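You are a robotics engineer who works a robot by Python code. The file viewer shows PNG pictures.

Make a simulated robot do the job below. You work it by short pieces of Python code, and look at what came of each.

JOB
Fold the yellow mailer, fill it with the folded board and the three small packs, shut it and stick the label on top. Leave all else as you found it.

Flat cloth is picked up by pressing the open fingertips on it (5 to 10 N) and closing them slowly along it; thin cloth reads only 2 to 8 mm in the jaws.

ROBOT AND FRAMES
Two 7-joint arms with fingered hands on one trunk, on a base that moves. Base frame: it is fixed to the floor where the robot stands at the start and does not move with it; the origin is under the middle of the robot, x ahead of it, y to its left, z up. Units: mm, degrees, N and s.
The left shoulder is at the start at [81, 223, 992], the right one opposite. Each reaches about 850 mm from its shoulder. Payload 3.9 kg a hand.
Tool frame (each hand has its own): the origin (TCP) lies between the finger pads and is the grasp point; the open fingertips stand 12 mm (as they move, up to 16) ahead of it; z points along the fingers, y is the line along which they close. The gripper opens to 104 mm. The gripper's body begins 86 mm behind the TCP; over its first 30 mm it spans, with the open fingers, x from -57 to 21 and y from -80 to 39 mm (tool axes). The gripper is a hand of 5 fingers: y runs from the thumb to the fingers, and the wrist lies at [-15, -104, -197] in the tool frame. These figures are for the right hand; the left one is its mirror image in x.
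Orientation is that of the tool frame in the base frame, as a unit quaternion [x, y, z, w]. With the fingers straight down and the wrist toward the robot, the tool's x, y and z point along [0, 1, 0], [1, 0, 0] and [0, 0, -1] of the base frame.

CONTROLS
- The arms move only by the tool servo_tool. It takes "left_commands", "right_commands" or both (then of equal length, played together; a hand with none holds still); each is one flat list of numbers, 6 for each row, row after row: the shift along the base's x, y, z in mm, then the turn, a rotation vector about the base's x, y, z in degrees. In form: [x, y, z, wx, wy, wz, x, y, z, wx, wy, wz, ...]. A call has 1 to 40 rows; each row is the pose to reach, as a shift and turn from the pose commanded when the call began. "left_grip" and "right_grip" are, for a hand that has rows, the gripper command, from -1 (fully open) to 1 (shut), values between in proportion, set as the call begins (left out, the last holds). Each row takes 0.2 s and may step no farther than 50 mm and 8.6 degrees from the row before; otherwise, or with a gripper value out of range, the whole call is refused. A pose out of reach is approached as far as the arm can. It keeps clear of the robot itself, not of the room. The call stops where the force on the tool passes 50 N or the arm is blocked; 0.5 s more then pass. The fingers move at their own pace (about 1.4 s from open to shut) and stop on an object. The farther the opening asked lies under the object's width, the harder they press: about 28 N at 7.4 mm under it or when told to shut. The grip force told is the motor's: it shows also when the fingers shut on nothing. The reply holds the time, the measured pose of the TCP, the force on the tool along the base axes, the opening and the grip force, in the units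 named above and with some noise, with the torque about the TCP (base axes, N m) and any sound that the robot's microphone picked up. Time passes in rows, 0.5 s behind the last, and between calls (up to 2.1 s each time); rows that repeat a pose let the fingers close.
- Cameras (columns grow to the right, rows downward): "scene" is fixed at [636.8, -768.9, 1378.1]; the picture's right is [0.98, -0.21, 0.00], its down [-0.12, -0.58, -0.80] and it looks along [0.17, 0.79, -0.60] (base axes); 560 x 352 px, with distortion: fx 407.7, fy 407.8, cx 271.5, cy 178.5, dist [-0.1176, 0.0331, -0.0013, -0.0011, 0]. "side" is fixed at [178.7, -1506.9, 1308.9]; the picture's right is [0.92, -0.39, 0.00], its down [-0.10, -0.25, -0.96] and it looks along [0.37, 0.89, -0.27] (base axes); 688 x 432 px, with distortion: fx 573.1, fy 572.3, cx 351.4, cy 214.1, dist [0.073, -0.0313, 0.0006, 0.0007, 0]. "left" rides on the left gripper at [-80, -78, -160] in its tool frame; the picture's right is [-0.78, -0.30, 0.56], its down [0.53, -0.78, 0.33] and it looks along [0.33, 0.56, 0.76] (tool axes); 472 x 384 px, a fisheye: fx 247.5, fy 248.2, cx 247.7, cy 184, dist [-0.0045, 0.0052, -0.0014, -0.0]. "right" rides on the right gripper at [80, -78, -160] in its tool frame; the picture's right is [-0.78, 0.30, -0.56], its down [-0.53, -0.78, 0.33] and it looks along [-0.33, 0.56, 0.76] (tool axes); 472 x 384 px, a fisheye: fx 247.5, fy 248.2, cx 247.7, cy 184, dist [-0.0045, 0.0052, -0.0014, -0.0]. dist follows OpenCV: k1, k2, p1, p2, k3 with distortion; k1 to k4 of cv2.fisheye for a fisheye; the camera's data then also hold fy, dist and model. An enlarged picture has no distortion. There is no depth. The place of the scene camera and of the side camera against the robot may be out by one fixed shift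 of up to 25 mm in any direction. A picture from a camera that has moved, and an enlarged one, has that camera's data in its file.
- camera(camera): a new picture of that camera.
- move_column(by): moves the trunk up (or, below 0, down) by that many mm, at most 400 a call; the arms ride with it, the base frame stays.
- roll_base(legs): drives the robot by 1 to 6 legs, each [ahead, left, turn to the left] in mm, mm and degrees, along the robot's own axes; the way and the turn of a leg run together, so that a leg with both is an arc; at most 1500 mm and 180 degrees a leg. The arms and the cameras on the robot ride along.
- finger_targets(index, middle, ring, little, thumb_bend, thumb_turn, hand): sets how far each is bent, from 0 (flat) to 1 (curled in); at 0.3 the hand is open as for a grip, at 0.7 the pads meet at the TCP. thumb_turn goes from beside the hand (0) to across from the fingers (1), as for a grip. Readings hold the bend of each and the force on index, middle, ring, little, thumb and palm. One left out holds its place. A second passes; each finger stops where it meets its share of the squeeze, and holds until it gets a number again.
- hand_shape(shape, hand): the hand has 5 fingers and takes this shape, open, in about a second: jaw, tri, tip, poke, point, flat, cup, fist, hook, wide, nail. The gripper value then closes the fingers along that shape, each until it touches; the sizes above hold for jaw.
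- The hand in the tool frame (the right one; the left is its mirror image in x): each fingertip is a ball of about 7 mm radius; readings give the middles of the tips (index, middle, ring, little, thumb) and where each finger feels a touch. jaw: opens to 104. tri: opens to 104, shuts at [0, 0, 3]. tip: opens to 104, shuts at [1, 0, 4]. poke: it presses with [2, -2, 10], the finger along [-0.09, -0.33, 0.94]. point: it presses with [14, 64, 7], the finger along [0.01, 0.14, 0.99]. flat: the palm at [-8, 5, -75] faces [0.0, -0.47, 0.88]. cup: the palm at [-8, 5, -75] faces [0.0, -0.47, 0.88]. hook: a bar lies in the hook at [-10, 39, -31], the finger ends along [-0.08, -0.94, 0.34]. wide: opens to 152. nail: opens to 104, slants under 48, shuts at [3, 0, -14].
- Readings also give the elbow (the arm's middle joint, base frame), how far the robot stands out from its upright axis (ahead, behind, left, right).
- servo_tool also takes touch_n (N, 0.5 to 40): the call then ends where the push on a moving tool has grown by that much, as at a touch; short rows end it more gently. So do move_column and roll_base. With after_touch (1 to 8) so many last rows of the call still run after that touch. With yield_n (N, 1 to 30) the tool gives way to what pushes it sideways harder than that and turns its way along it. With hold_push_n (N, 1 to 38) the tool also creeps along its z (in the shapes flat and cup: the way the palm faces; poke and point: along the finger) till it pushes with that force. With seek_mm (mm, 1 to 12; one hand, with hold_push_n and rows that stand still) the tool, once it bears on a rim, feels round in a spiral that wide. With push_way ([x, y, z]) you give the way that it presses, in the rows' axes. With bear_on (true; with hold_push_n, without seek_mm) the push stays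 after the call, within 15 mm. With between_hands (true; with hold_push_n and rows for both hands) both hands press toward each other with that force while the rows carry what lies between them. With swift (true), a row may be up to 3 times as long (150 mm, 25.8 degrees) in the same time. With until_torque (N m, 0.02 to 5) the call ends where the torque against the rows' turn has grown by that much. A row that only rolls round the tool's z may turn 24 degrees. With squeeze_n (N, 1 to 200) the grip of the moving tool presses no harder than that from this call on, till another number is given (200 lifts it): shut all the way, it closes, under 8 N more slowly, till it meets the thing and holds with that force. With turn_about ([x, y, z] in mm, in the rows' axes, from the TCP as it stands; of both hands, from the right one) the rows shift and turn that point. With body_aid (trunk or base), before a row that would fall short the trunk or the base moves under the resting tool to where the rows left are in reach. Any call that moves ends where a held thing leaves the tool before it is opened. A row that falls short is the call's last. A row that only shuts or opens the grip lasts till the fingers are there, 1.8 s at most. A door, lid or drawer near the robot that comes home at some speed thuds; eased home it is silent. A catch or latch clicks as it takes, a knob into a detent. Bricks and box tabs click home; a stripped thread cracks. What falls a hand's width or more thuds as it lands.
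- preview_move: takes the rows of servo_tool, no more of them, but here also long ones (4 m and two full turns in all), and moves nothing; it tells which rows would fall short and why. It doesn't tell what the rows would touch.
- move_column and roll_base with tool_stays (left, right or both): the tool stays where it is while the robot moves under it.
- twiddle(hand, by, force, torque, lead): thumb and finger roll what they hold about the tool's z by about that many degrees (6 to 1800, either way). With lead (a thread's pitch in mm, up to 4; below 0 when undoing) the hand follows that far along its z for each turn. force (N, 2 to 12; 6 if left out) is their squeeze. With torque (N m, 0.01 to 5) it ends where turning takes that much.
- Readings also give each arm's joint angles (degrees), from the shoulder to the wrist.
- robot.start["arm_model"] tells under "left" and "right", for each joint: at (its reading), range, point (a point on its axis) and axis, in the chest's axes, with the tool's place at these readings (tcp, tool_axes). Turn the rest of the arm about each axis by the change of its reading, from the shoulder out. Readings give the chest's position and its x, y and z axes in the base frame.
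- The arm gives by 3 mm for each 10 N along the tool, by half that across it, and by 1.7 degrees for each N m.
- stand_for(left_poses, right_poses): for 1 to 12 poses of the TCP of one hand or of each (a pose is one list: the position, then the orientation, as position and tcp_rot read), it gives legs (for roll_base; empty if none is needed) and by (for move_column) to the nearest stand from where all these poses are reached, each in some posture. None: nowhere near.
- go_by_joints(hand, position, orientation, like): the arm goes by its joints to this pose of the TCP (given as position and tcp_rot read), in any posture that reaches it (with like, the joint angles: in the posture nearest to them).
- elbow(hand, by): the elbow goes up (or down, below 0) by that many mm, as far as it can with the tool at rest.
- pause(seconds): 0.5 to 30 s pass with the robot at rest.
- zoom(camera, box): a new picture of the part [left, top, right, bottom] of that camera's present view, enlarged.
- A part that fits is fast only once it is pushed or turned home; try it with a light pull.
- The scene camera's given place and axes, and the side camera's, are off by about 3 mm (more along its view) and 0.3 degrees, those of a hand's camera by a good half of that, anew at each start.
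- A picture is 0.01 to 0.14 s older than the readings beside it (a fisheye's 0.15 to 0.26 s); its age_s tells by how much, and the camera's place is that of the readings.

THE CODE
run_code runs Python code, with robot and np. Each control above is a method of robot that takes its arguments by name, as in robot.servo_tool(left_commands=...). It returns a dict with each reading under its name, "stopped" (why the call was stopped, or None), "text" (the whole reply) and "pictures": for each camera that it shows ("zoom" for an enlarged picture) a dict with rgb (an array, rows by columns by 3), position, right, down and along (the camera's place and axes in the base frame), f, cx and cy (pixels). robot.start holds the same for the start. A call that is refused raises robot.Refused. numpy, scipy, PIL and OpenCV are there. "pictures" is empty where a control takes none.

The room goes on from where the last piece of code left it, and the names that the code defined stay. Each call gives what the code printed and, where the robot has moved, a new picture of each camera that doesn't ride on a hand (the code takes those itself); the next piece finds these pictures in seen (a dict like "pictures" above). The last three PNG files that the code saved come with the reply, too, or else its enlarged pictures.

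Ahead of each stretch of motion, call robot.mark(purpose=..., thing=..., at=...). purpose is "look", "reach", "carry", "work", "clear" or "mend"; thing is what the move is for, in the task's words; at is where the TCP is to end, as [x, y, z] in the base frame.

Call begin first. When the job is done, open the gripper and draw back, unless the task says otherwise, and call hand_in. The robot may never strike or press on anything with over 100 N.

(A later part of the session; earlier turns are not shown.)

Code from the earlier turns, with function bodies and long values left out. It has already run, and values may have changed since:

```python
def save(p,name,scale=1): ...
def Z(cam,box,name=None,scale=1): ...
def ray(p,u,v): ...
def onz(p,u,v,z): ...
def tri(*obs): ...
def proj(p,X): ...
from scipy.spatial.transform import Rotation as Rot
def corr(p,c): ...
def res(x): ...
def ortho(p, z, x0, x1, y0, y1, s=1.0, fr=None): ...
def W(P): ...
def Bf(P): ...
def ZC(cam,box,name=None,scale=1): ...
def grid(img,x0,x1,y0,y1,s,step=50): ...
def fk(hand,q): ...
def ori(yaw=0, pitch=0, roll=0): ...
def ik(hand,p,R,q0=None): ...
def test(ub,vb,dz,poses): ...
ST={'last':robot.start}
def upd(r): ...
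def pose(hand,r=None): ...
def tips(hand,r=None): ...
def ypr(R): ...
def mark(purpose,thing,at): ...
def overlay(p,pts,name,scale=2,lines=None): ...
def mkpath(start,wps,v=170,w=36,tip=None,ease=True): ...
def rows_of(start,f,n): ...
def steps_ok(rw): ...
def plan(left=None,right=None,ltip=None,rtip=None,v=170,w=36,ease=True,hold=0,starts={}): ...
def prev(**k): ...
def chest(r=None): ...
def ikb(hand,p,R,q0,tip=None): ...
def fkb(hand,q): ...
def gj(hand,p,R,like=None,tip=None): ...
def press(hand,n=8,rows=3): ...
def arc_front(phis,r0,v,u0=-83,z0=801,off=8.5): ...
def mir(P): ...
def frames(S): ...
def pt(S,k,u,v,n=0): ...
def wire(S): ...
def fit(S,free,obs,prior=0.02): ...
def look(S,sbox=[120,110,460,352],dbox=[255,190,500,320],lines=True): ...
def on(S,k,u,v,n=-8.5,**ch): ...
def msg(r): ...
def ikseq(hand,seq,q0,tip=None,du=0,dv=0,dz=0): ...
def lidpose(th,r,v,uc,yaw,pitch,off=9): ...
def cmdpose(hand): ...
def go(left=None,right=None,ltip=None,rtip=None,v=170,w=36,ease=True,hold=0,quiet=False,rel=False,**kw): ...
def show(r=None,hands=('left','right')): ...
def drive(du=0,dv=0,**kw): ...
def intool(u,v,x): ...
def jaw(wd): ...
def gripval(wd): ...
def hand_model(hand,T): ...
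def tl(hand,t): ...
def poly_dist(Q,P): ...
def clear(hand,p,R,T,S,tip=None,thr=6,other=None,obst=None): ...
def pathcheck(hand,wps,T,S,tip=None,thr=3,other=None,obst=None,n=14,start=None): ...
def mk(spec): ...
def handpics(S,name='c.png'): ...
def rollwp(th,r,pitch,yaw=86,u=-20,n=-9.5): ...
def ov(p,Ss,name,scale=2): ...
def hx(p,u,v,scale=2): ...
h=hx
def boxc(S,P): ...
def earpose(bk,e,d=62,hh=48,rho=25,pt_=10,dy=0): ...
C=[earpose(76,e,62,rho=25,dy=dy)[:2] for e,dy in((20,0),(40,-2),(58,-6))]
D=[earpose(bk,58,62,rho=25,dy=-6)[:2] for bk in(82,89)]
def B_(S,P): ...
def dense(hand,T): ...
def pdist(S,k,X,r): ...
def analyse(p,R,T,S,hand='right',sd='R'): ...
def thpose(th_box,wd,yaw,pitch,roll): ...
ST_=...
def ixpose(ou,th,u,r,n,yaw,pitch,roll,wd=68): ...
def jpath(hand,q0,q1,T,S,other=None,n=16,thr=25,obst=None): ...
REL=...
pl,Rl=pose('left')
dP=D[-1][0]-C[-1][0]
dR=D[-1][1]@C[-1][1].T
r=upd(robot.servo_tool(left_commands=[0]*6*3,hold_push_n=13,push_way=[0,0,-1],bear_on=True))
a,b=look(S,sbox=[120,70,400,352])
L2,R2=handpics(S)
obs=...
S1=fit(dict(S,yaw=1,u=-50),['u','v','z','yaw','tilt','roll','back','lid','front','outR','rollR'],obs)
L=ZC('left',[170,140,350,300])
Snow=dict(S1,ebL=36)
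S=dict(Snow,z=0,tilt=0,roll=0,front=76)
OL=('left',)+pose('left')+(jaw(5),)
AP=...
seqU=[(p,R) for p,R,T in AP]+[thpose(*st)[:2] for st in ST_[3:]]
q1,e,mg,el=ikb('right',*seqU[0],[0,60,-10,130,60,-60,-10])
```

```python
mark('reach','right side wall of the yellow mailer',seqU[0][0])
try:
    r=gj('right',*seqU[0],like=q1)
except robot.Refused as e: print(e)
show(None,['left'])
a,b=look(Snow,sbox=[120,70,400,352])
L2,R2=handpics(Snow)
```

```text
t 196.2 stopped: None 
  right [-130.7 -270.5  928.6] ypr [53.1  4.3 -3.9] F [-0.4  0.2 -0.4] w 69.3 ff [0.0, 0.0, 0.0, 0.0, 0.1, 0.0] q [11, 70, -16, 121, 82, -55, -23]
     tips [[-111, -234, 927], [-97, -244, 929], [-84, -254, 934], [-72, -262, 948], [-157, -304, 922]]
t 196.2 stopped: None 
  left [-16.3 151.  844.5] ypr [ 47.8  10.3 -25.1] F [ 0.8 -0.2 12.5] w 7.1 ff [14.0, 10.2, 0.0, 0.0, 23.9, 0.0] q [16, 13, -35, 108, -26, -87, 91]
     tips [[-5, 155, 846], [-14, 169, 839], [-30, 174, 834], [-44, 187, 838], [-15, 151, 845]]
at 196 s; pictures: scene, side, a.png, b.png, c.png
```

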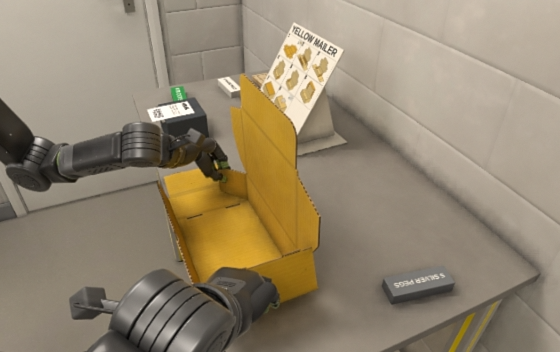

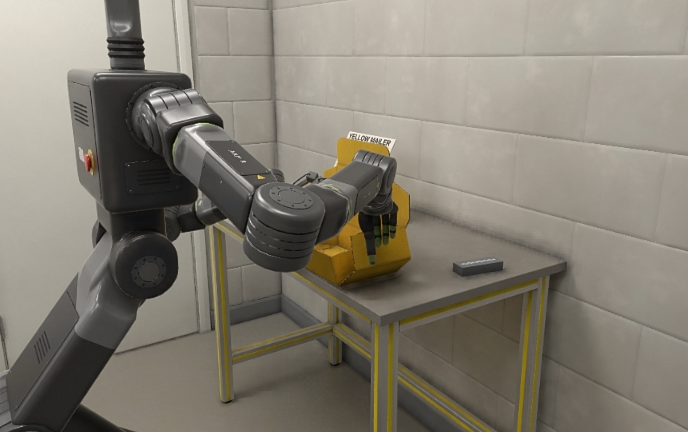

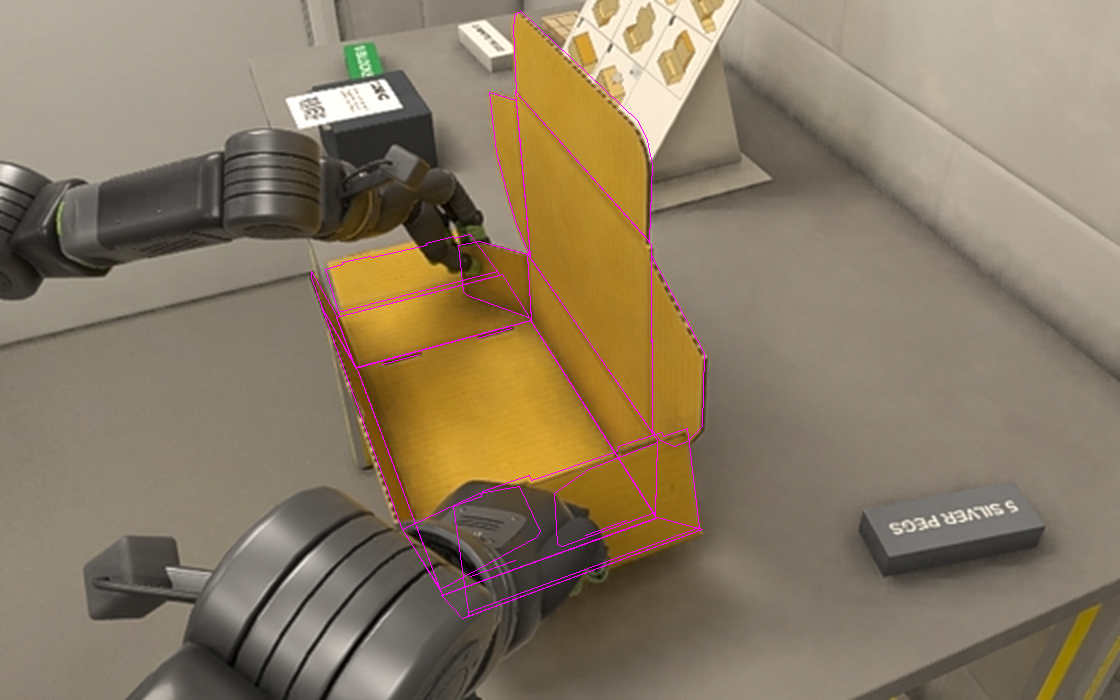

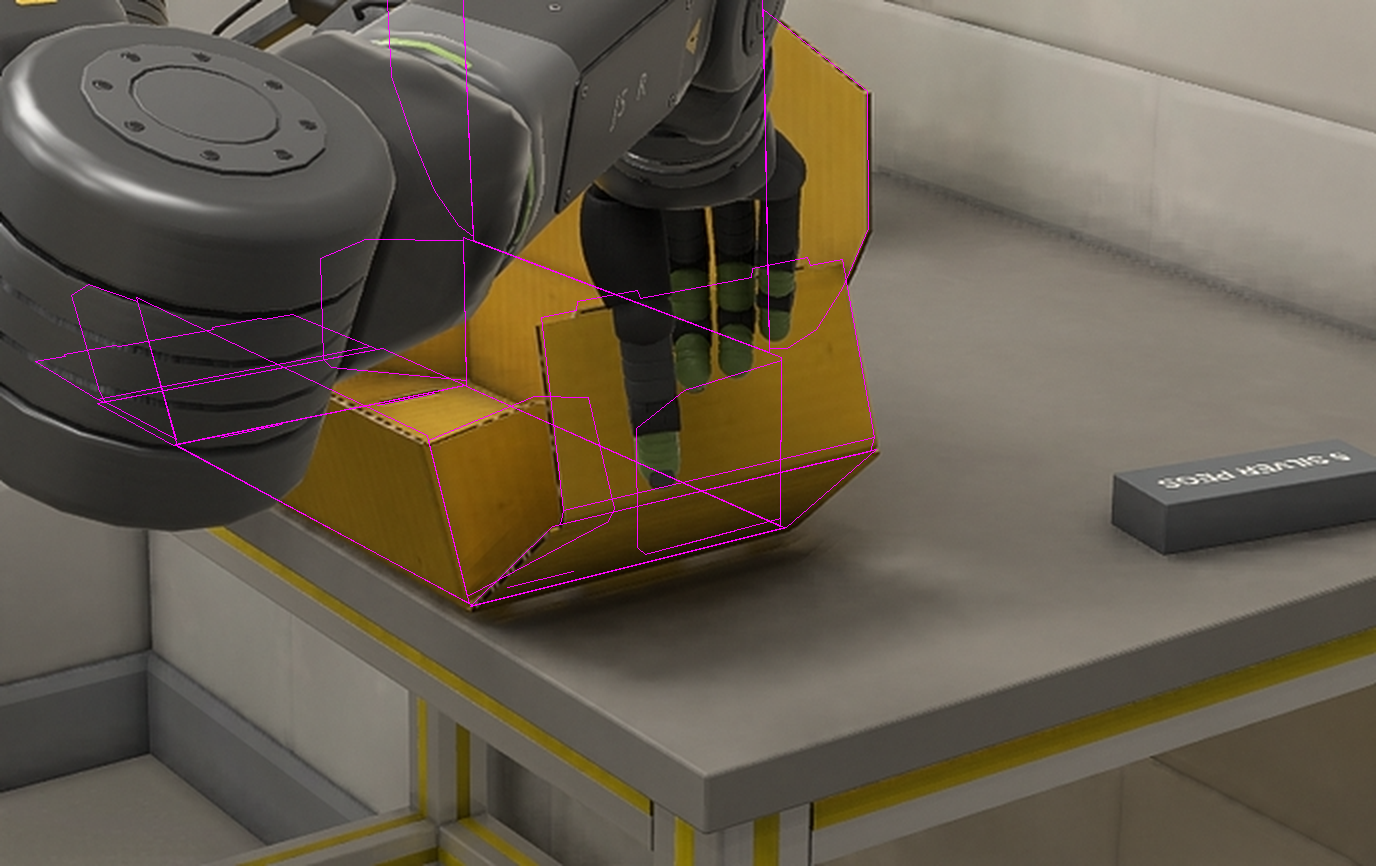

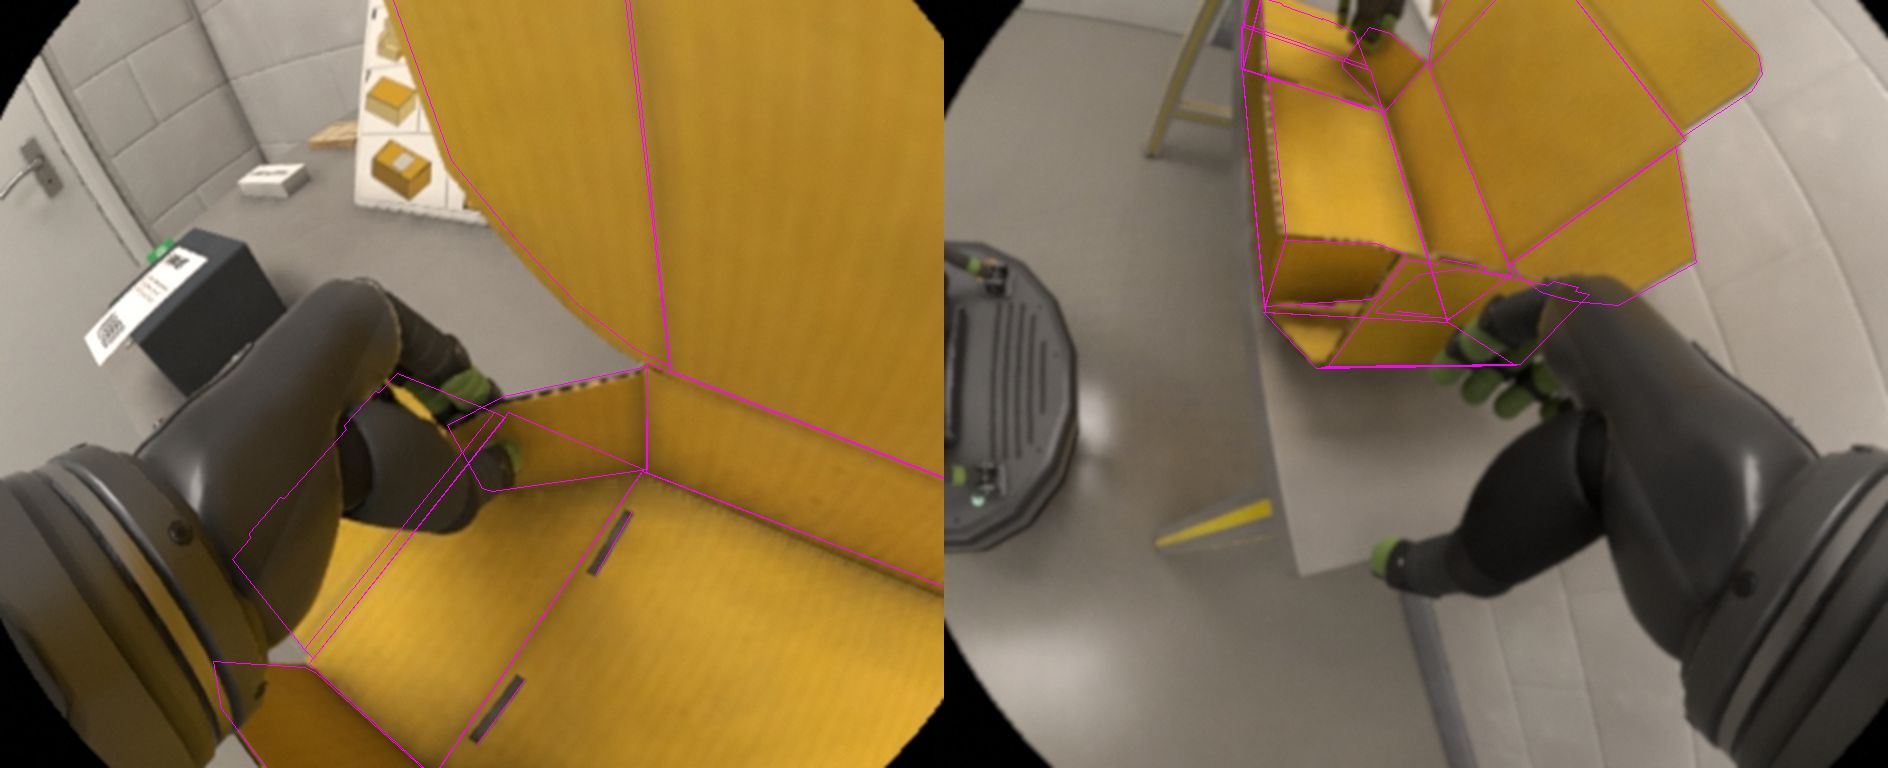

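```python
R=ZC('right',[145,95,305,200]); ov(R,Snow,'a.png')
a=ZC('scene',[215,215,325,305]); ov(a,Snow,'b.png')
import os
if os.path.exists('c.png'): os.remove('c.png')
```

```text
at 196 s; pictures: a.png, b.png
```

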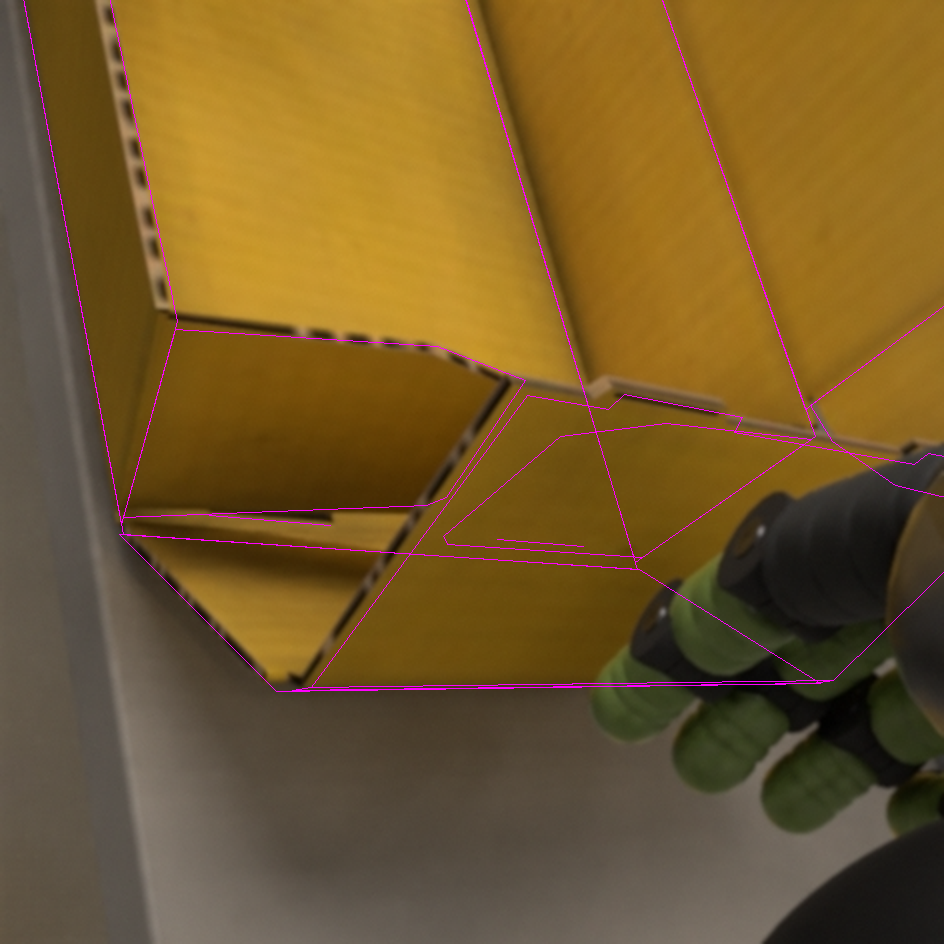

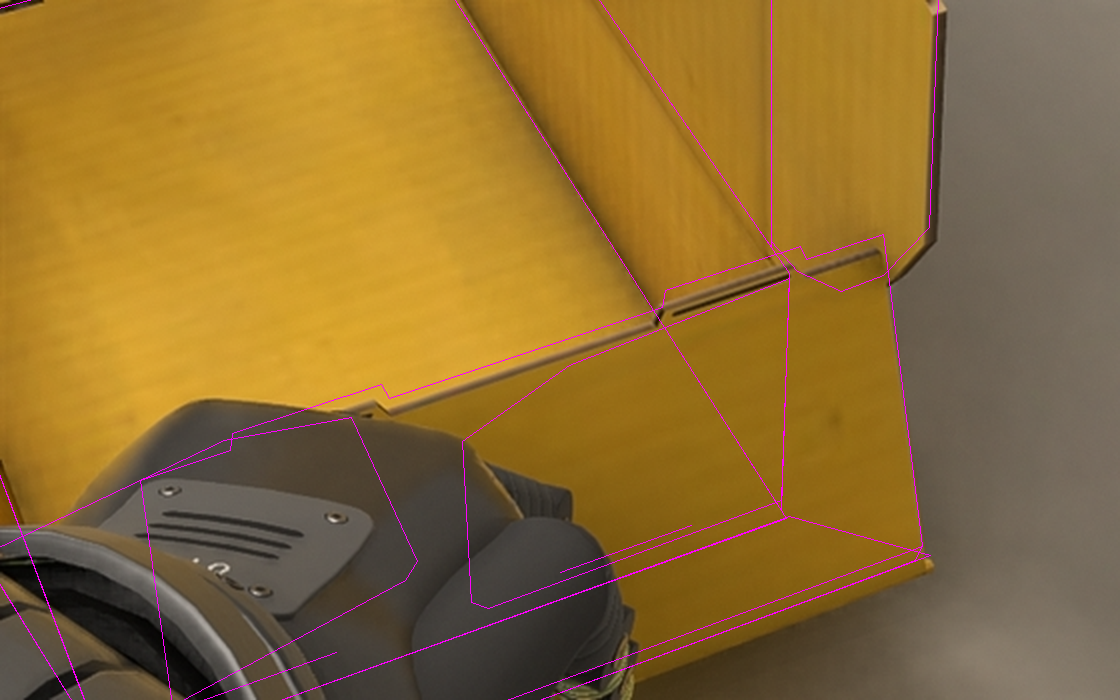

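```python
G1=seqU[1:4]+[thpose((-110,-131,66),68,53,23,-20)[:2],thpose((-108,-122,63),68,51,22,-20)[:2]]
mark('work','right side wall of the yellow mailer: fold it up and over',G1[-1][0])
r=go(right=G1,v=85,w=25); show(r,['left'])
S=dict(S,outR=90,rollR=92)
a,b=look(S,sbox=[120,70,400,352])
R=ZC('right',[100,110,290,320]); ov(R,S,'c.png')
```

```text
t 199.4 stopped: None 
  right [-142.  -108.7  880.8] ypr [ 51.5  22.1 -20.3] F [-0.1 -2.   4. ] w 68.4 ff [0.0, 5.7, 0.0, 0.0, 0.1, 0.0] q [0, 43, -29, 133, 27, -44, -12]
     tips [[-125, -71, 889], [-113, -82, 896], [-102, -92, 905], [-97, -100, 922], [-161, -142, 862]]
t 199.4 stopped: None 
  left [-16.5 149.8 845. ] ypr [ 47.7  10.1 -25.3] F [ 1.1 -2.2 14.4] w 7.7 ff [17.0, 8.4, 0.5, 0.0, 26.2, 0.1] q [16, 13, -35, 108, -26, -87, 91]
     tips [[-8, 155, 844], [-15, 167, 840], [-30, 173, 834], [-44, 185, 838], [-18, 149, 843]]
at 199 s; pictures: scene, side, a.png, b.png, c.png
```

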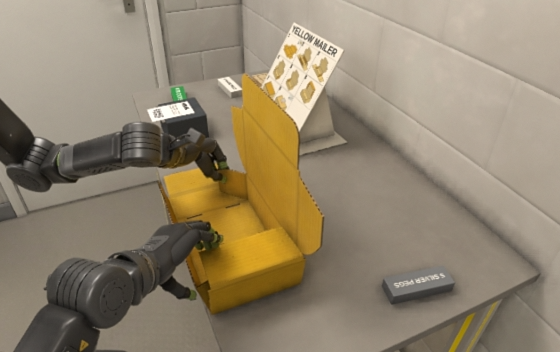

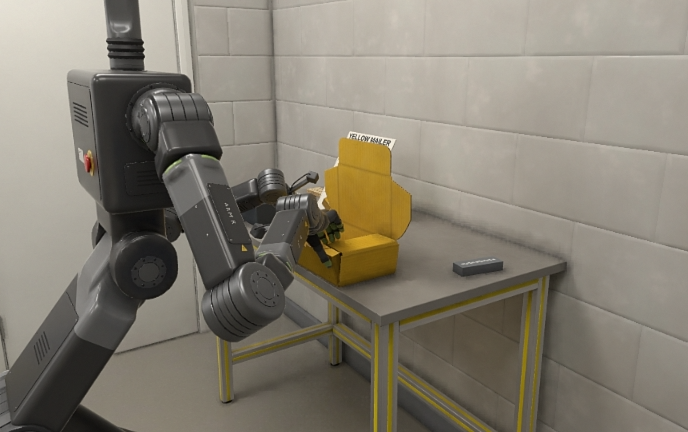

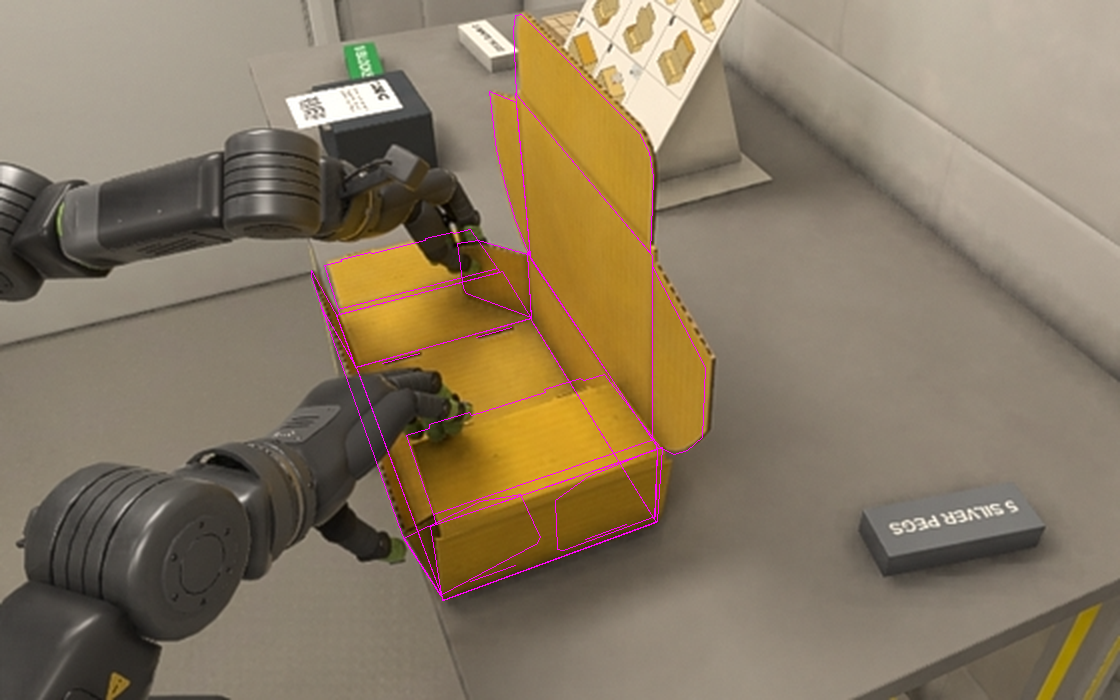

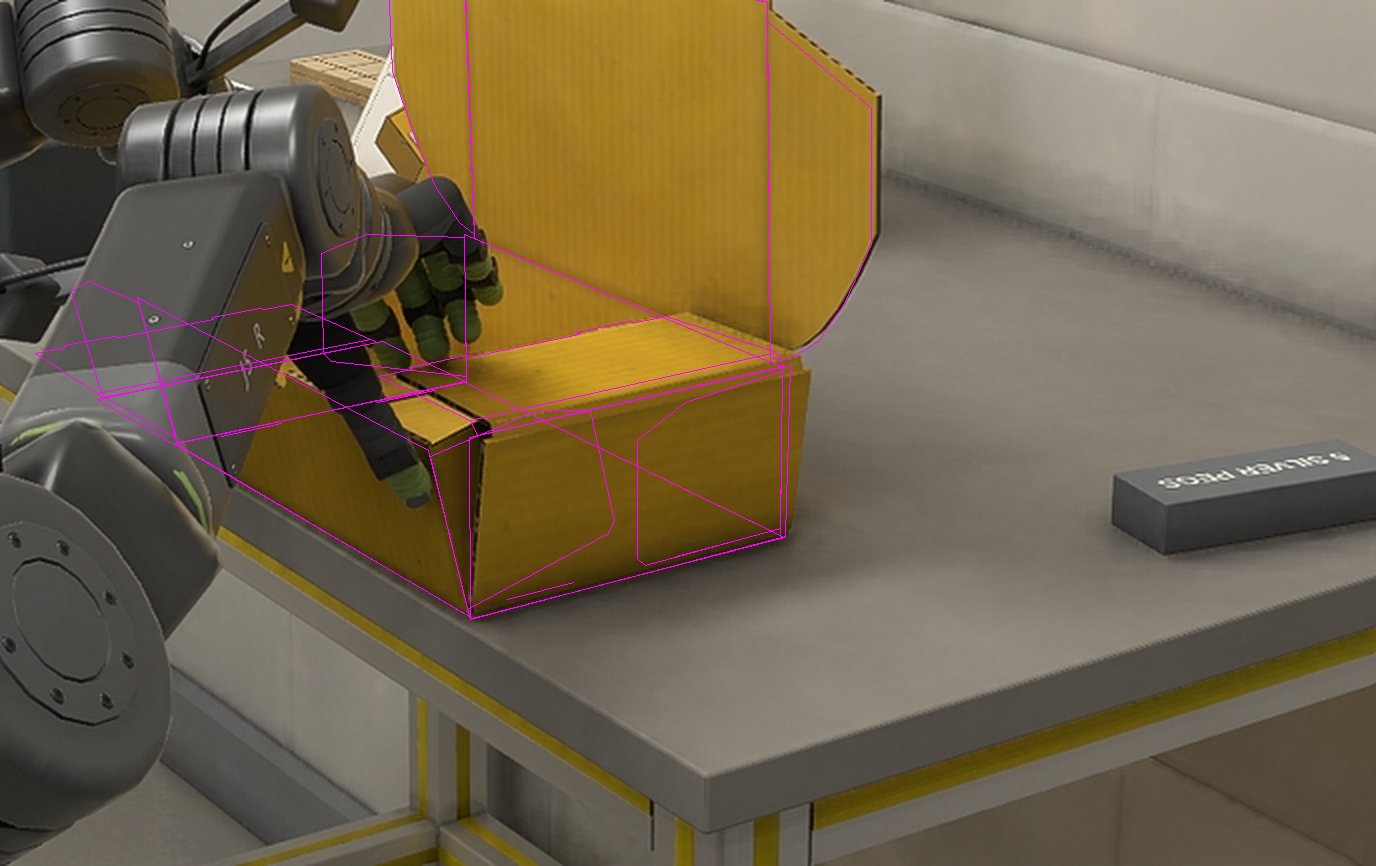

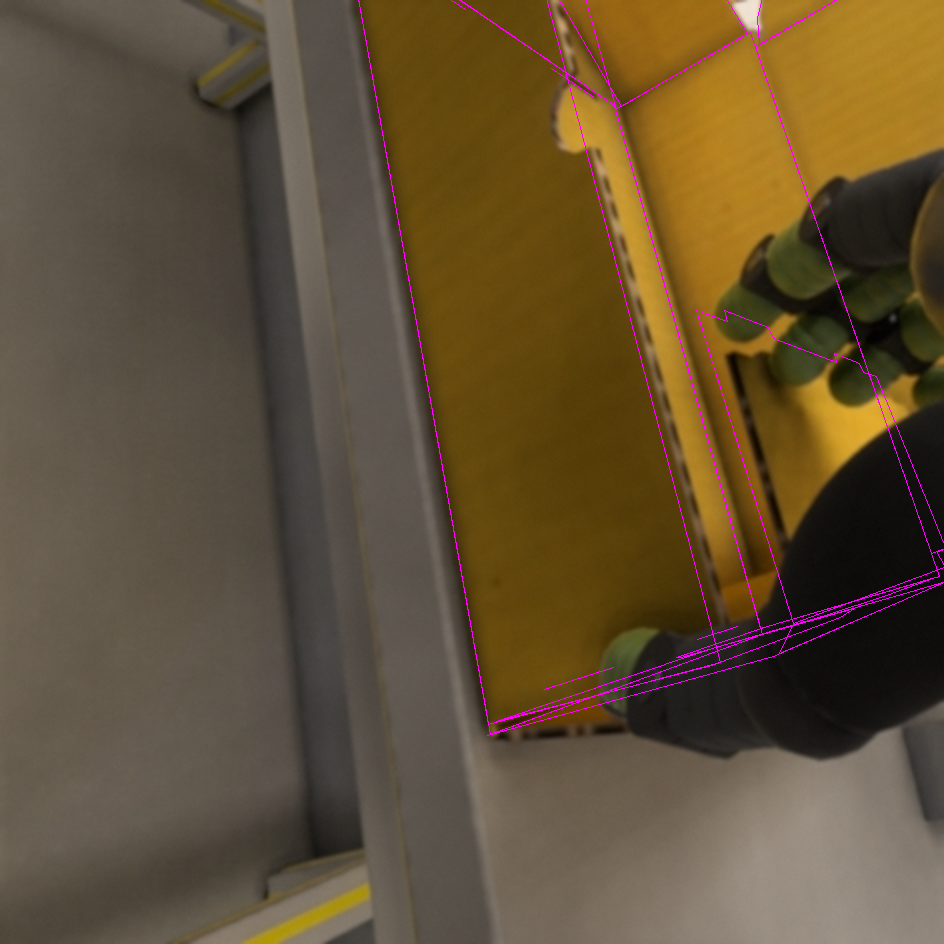

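```python
a2=ZC('scene',[255,215,325,285],'a.png',2)
b2=ZC('side',[365,222,425,282],'b.png',2)
L=ZC('left',[352,200,472,384],'c.png',2)
```

```text
at 199 s; pictures: a.png, b.png, c.png
```

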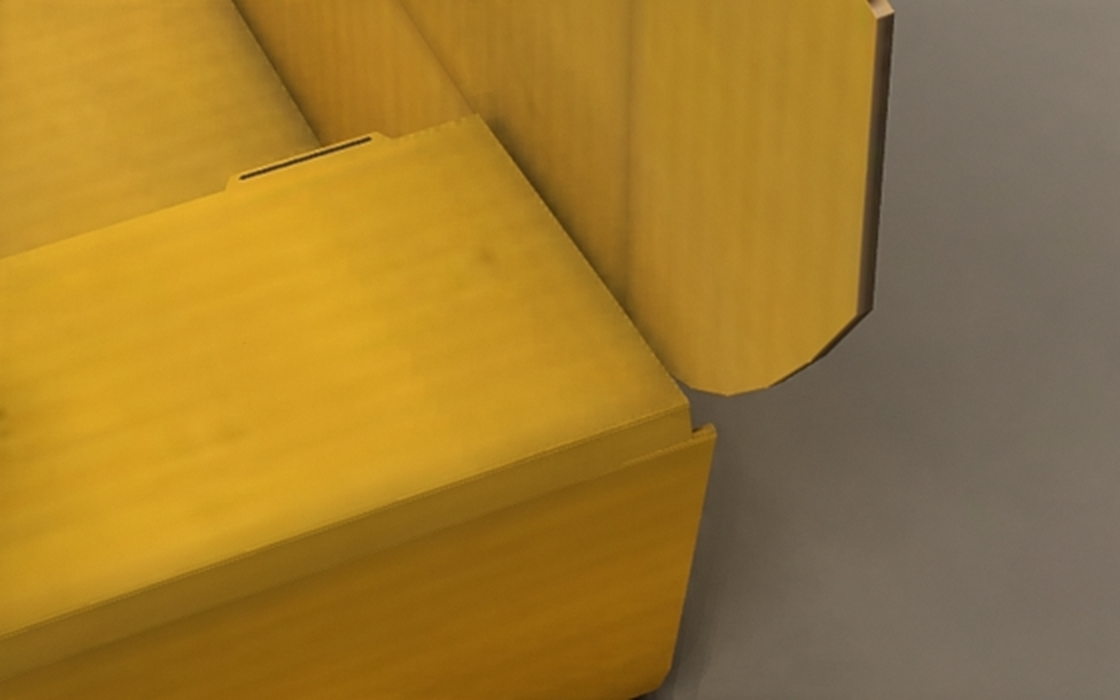

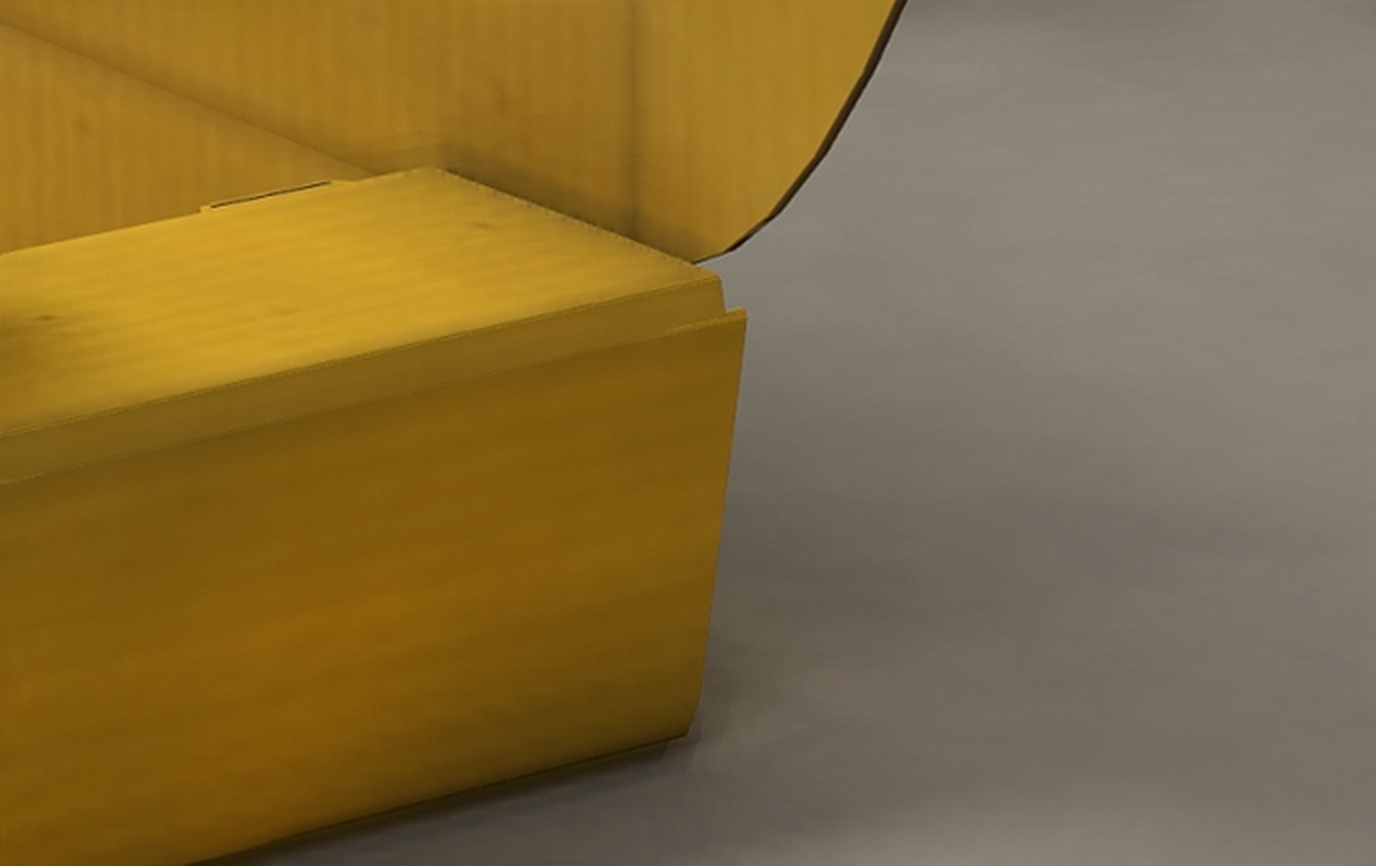

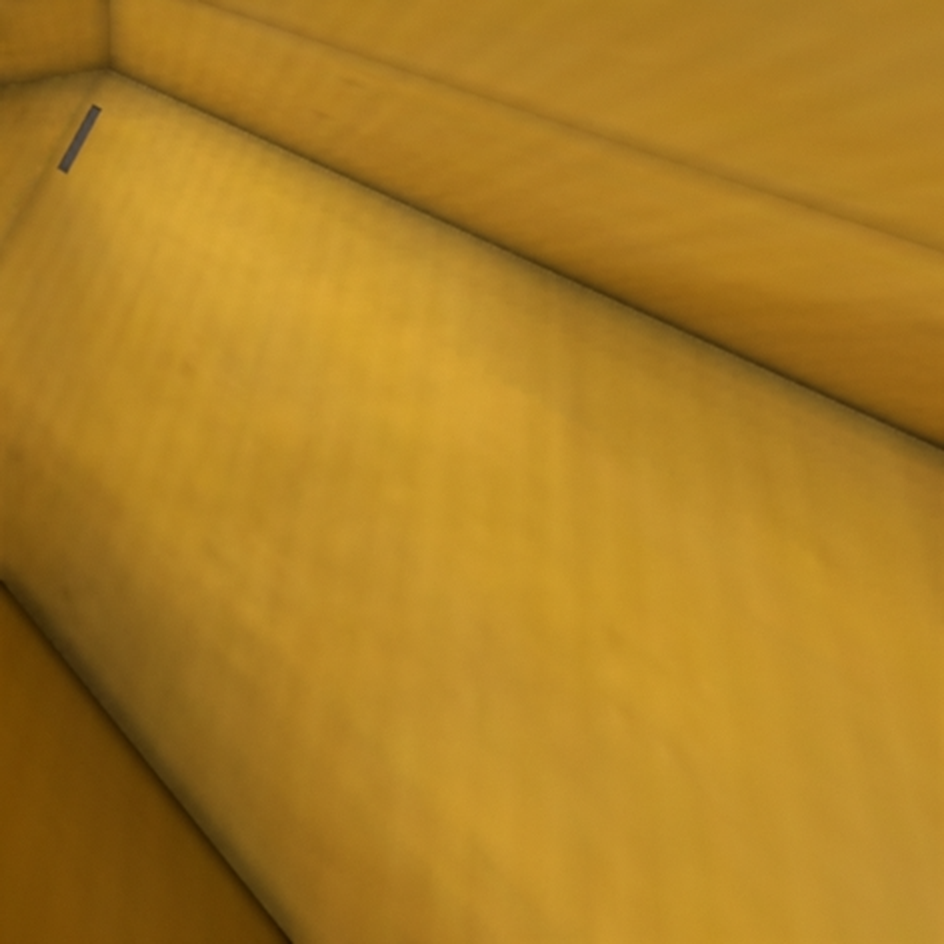

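```python
pl,Rl=pose('left'); print(cmdpose('left')[0],pl)
mark('work','back wall of the yellow mailer: hold it upright',pl+[3,0,3])
r=go(left=[(pl+[3.5,0,3.0],Rot.from_euler('y',3,degrees=True).as_matrix()@Rl)],v=20,w=10); show(r,['right'])
S=dict(S,back=87.5)
a,b=look(S,sbox=[150,70,370,330])
R=ZC('right',[100,110,290,320]); ov(R,S,'c.png')
```

```text
[-17.3 152.8 838.2] [-16.5 149.8 845. ]
t 200.7 stopped: None 
  left [-11.8 148.4 849.3] ypr [ 48.6   7.5 -22.3] F [-0.1 -0.7  2.5] w 7.0 ff [16.9, 7.0, 3.1, 0.1, 22.9, 0.0] q [20, 13, -36, 107, -22, -92, 89]
     tips [[-3, 154, 848], [-11, 166, 844], [-26, 172, 839], [-40, 184, 844], [-14, 148, 848]]
t 200.7 stopped: None 
  right [-140.1 -108.2  878.9] ypr [ 51.7  21.7 -20.2] F [-0.6  0.7  1.1] w 69.8 ff [0.0, 1.1, 0.1, 0.1, 0.0, 0.0] q [0, 43, -29, 133, 28, -44, -12]
     tips [[-123, -71, 887], [-109, -80, 894], [-100, -91, 903], [-94, -99, 920], [-159, -141, 861]]
at 201 s; pictures: scene, side, a.png, b.png, c.png
```

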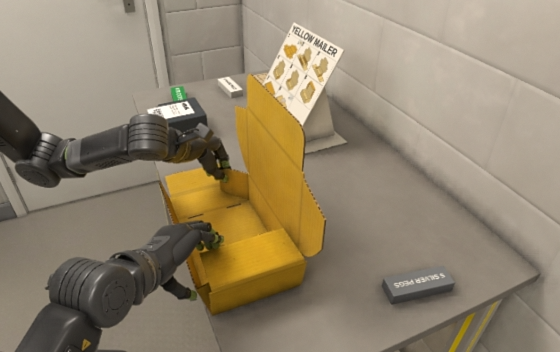

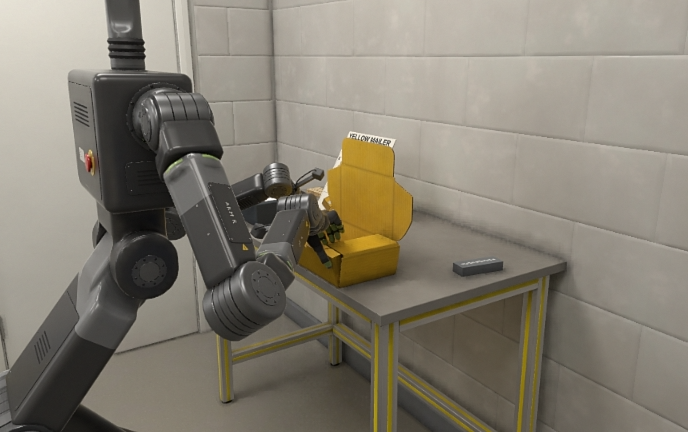

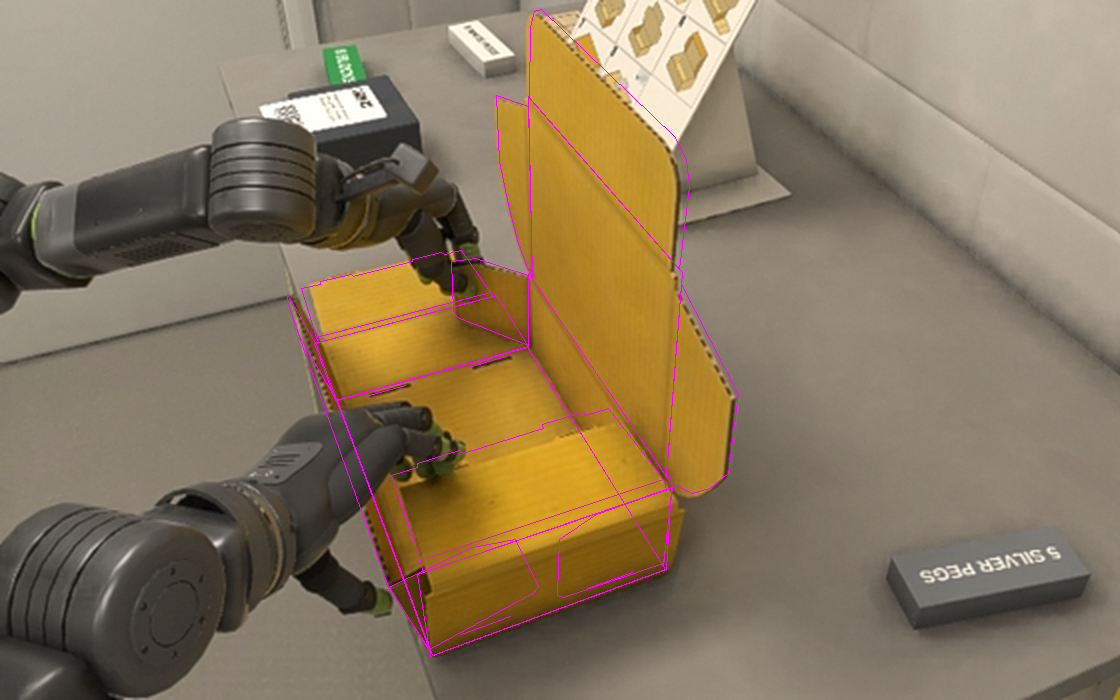

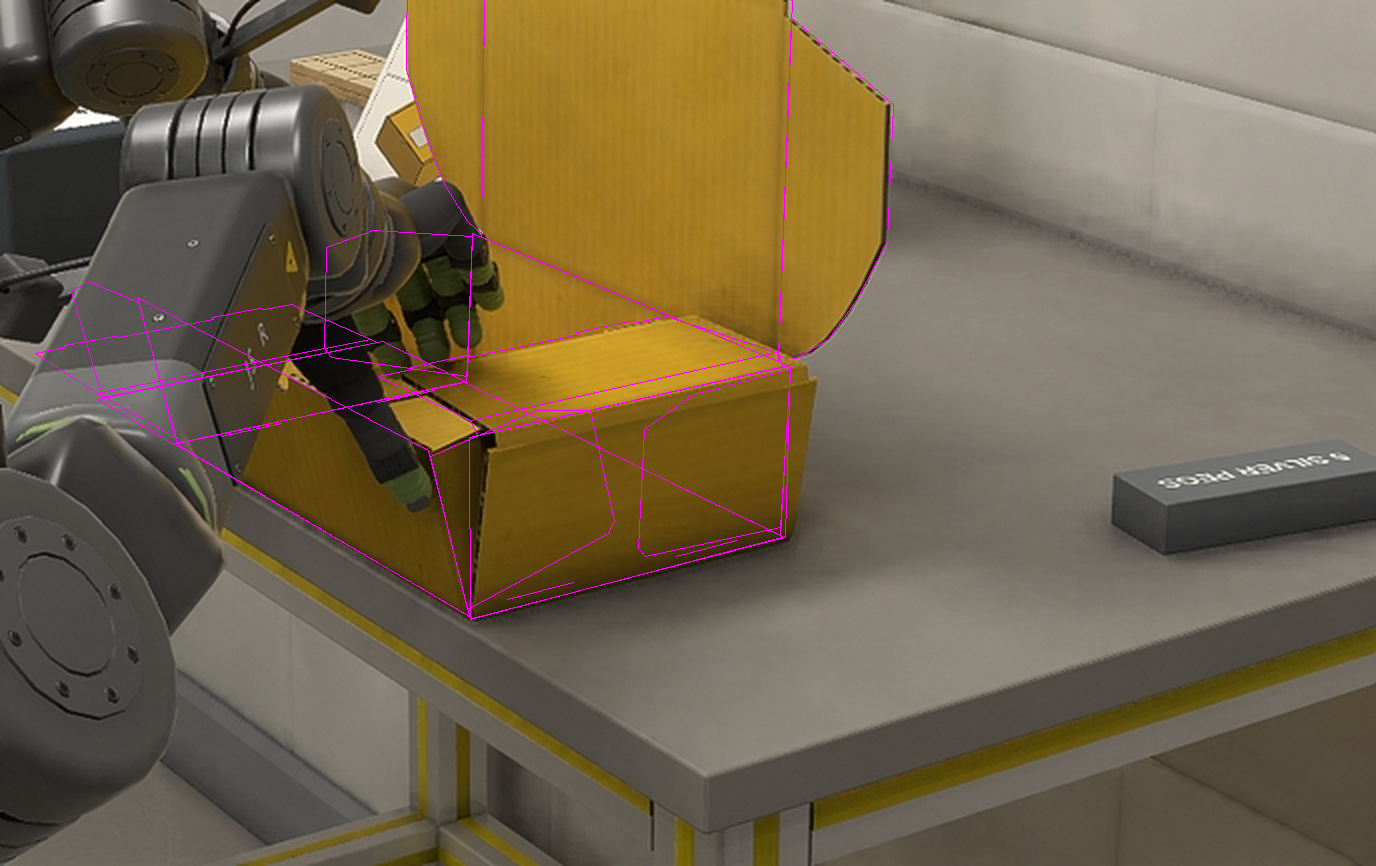

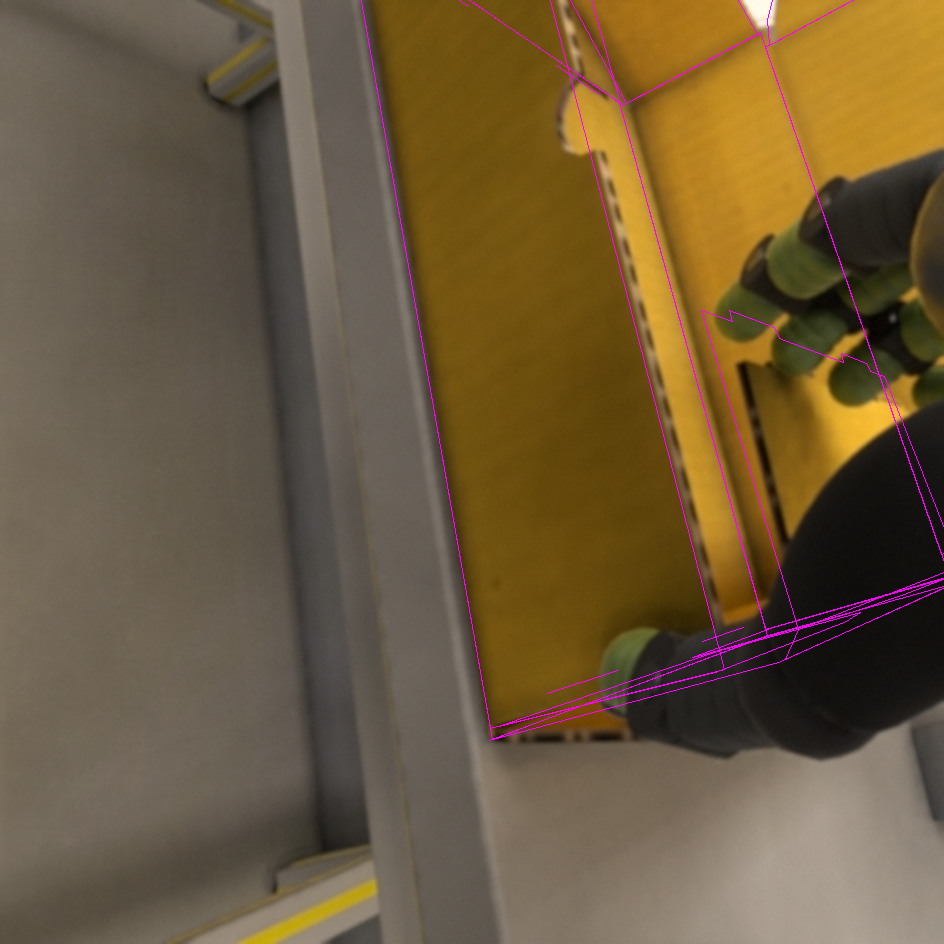

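```python
def mp(P,wd,yaw,pitch,roll,i=1):
    T=jaw(wd); R=ori(yaw+S['yaw'],pitch,roll); return B_(S,P)-R@T[i],R
print(boxc(S,tips('right')).round())
W1=[mp((-57,-73,94),92,56,18,-6),mp((-48,-80,92),92,76,15,0),mp((4,-80,90),92,90,13,0)]
W2=[mp((5,-68,84),58,90,14,0)]
for (p,R),wd in zip(W1+W2,(92,92,92,58)): print(boxc(S,p+jaw(wd)@R.T).round().tolist(),clear('right',p,R,jaw(wd),dict(S,outR=72 if wd>60 else 90,rollR=106 if wd>60 else 98),thr=5,other=OL))
prev(right=W1+W2)
```

```text
[[ -69.  -52.   86.]
 [ -55.  -61.   93.]
 [ -46.  -72.  102.]
 [ -40.  -81.  119.]
 [-106. -122.   60.]]
[[-71.0, -64.0, 93.0], [-57.0, -73.0, 94.0], [-44.0, -82.0, 100.0], [-37.0, -96.0, 118.0], [-121.0, -154.0, 62.0]] inR/middle2 1
[[-65.0, -76.0, 93.0], [-48.0, -80.0, 92.0], [-32.0, -84.0, 96.0], [-19.0, -95.0, 113.0], [-84.0, -178.0, 66.0]] inR/middle2 -0
[[-13.0, -80.0, 91.0], [4.0, -80.0, 90.0], [21.0, -80.0, 94.0], [36.0, -86.0, 111.0], [-7.0, -185.0, 68.0]] inR/middle2 -2
[[-12.0, -68.0, 85.0], [5.0, -68.0, 84.0], [22.0, -68.0, 88.0], [37.0, -73.0, 103.0], [-6.0, -139.0, 68.0]] outR/thumb2 2, spR/thumb2 4, inR/middle2 -1
10 rows: every row is in reach
right fingertips at the last pose, as now bent (base frame): [[691.0, -289.0, 887.0], [708.0, -284.0, 888.0], [724.0, -282.0, 891.0], [740.0, -281.0, 904.0], [714.0, -367.0, 868.0]]
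at 201 s; pictures: scene, side
```

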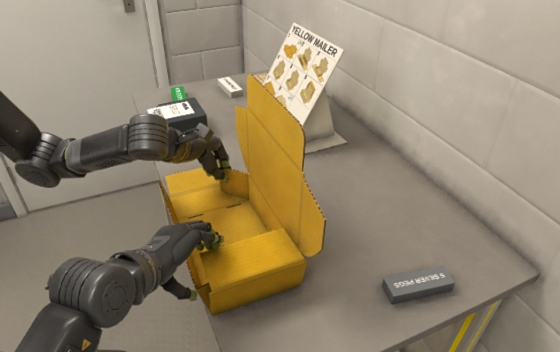

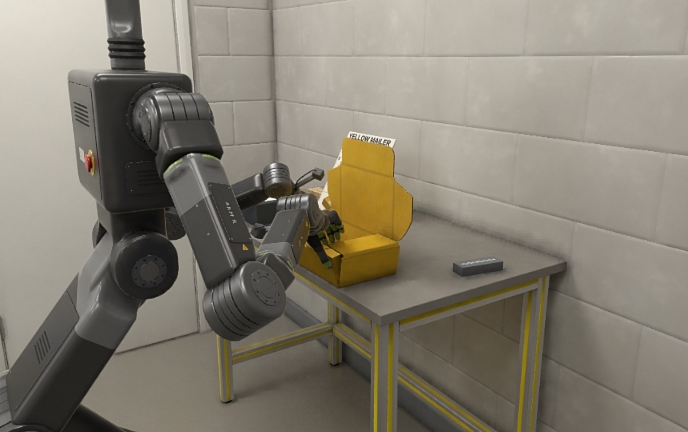

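```python
W1=[mp((-46,-76,96),92,55,18,7,2),mp((-34,-84,97),92,76,17,6,2),mp((20,-86,99),92,90,16,1,2)]
W2=[mp((5,-68,88),58,90,17,0)]
for (p,R),wd in zip(W1+W2,(92,92,92,58)): print(boxc(S,p+jaw(wd)@R.T).round().tolist(),clear('right',p,R,jaw(wd),dict(S,outR=70 if wd>60 else 90,rollR=102 if wd>60 else 95),thr=5,other=OL))
mark('work','right side wall of the yellow mailer: pinch it upright',W2[-1][0])
r=go(right=W1,v=80,w=36,right_grip=gripval(92))
r=go(right=W2,v=40,w=20,right_grip=gripval(58)); show(r,['left'])
S=dict(S,outR=90,rollR=96)
a,b=look(S,sbox=[150,70,370,330])
R=ZC('right',[100,110,290,320]); ov(R,S,'c.png')
```

```text
[[-74.0, -56.0, 97.0], [-60.0, -66.0, 94.0], [-46.0, -76.0, 96.0], [-37.0, -92.0, 111.0], [-131.0, -141.0, 64.0]] inR/ring2 -4
[[-67.0, -76.0, 97.0], [-51.0, -80.0, 95.0], [-34.0, -84.0, 97.0], [-20.0, -95.0, 112.0], [-89.0, -176.0, 66.0]] inR/middle2 -5
[[-14.0, -86.0, 96.0], [3.0, -86.0, 95.0], [20.0, -86.0, 99.0], [35.0, -93.0, 116.0], [-8.0, -189.0, 68.0]] inR/middle2 -3
[[-12.0, -68.0, 89.0], [5.0, -68.0, 88.0], [22.0, -68.0, 92.0], [37.0, -74.0, 107.0], [-6.0, -138.0, 68.0]] outR/thumb2 1, spR/thumb2 4, inR/middle2 0
t 204.8 stopped: None 
  right [ -60.2 -154.4  883.6] ypr [91.  16.2  1. ] F [-0.  -1.3 -0.1] w 93.6 ff [0.0, 0.1, 0.0, 0.0, 0.0, 0.1] q [39, 40, -37, 85, 101, -78, -68]
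     tips [[-67, -102, 895], [-51, -102, 895], [-34, -102, 896], [-18, -110, 912], [-60, -206, 866]]
t 206.4 stopped: None 
  right [ -60.1 -122.   882.2] ypr [90.9 16.9  0.2] F [-0.5 -0.2 -0.5] w 66.2 ff [0.1, 0.1, 0.0, 0.1, 0.6, 0.0] q [39, 37, -38, 87, 98, -75, -66]
     tips [[-66, -87, 889], [-50, -87, 888], [-33, -86, 892], [-19, -90, 904], [-58, -170, 866]]
t 206.4 stopped: None 
  left [ -9.1 149.4 847.9] ypr [ 48.7   7.3 -22.2] F [-0.2 -0.6  3. ] w 5.6 ff [15.8, 5.3, 0.0, 0.0, 20.9, 0.0] q [20, 13, -36, 107, -22, -92, 90]
     tips [[-1, 155, 847], [-10, 165, 843], [-24, 172, 838], [-37, 185, 843], [-10, 148, 847]]
at 207 s; pictures: scene, side, a.png, b.png, c.png
```

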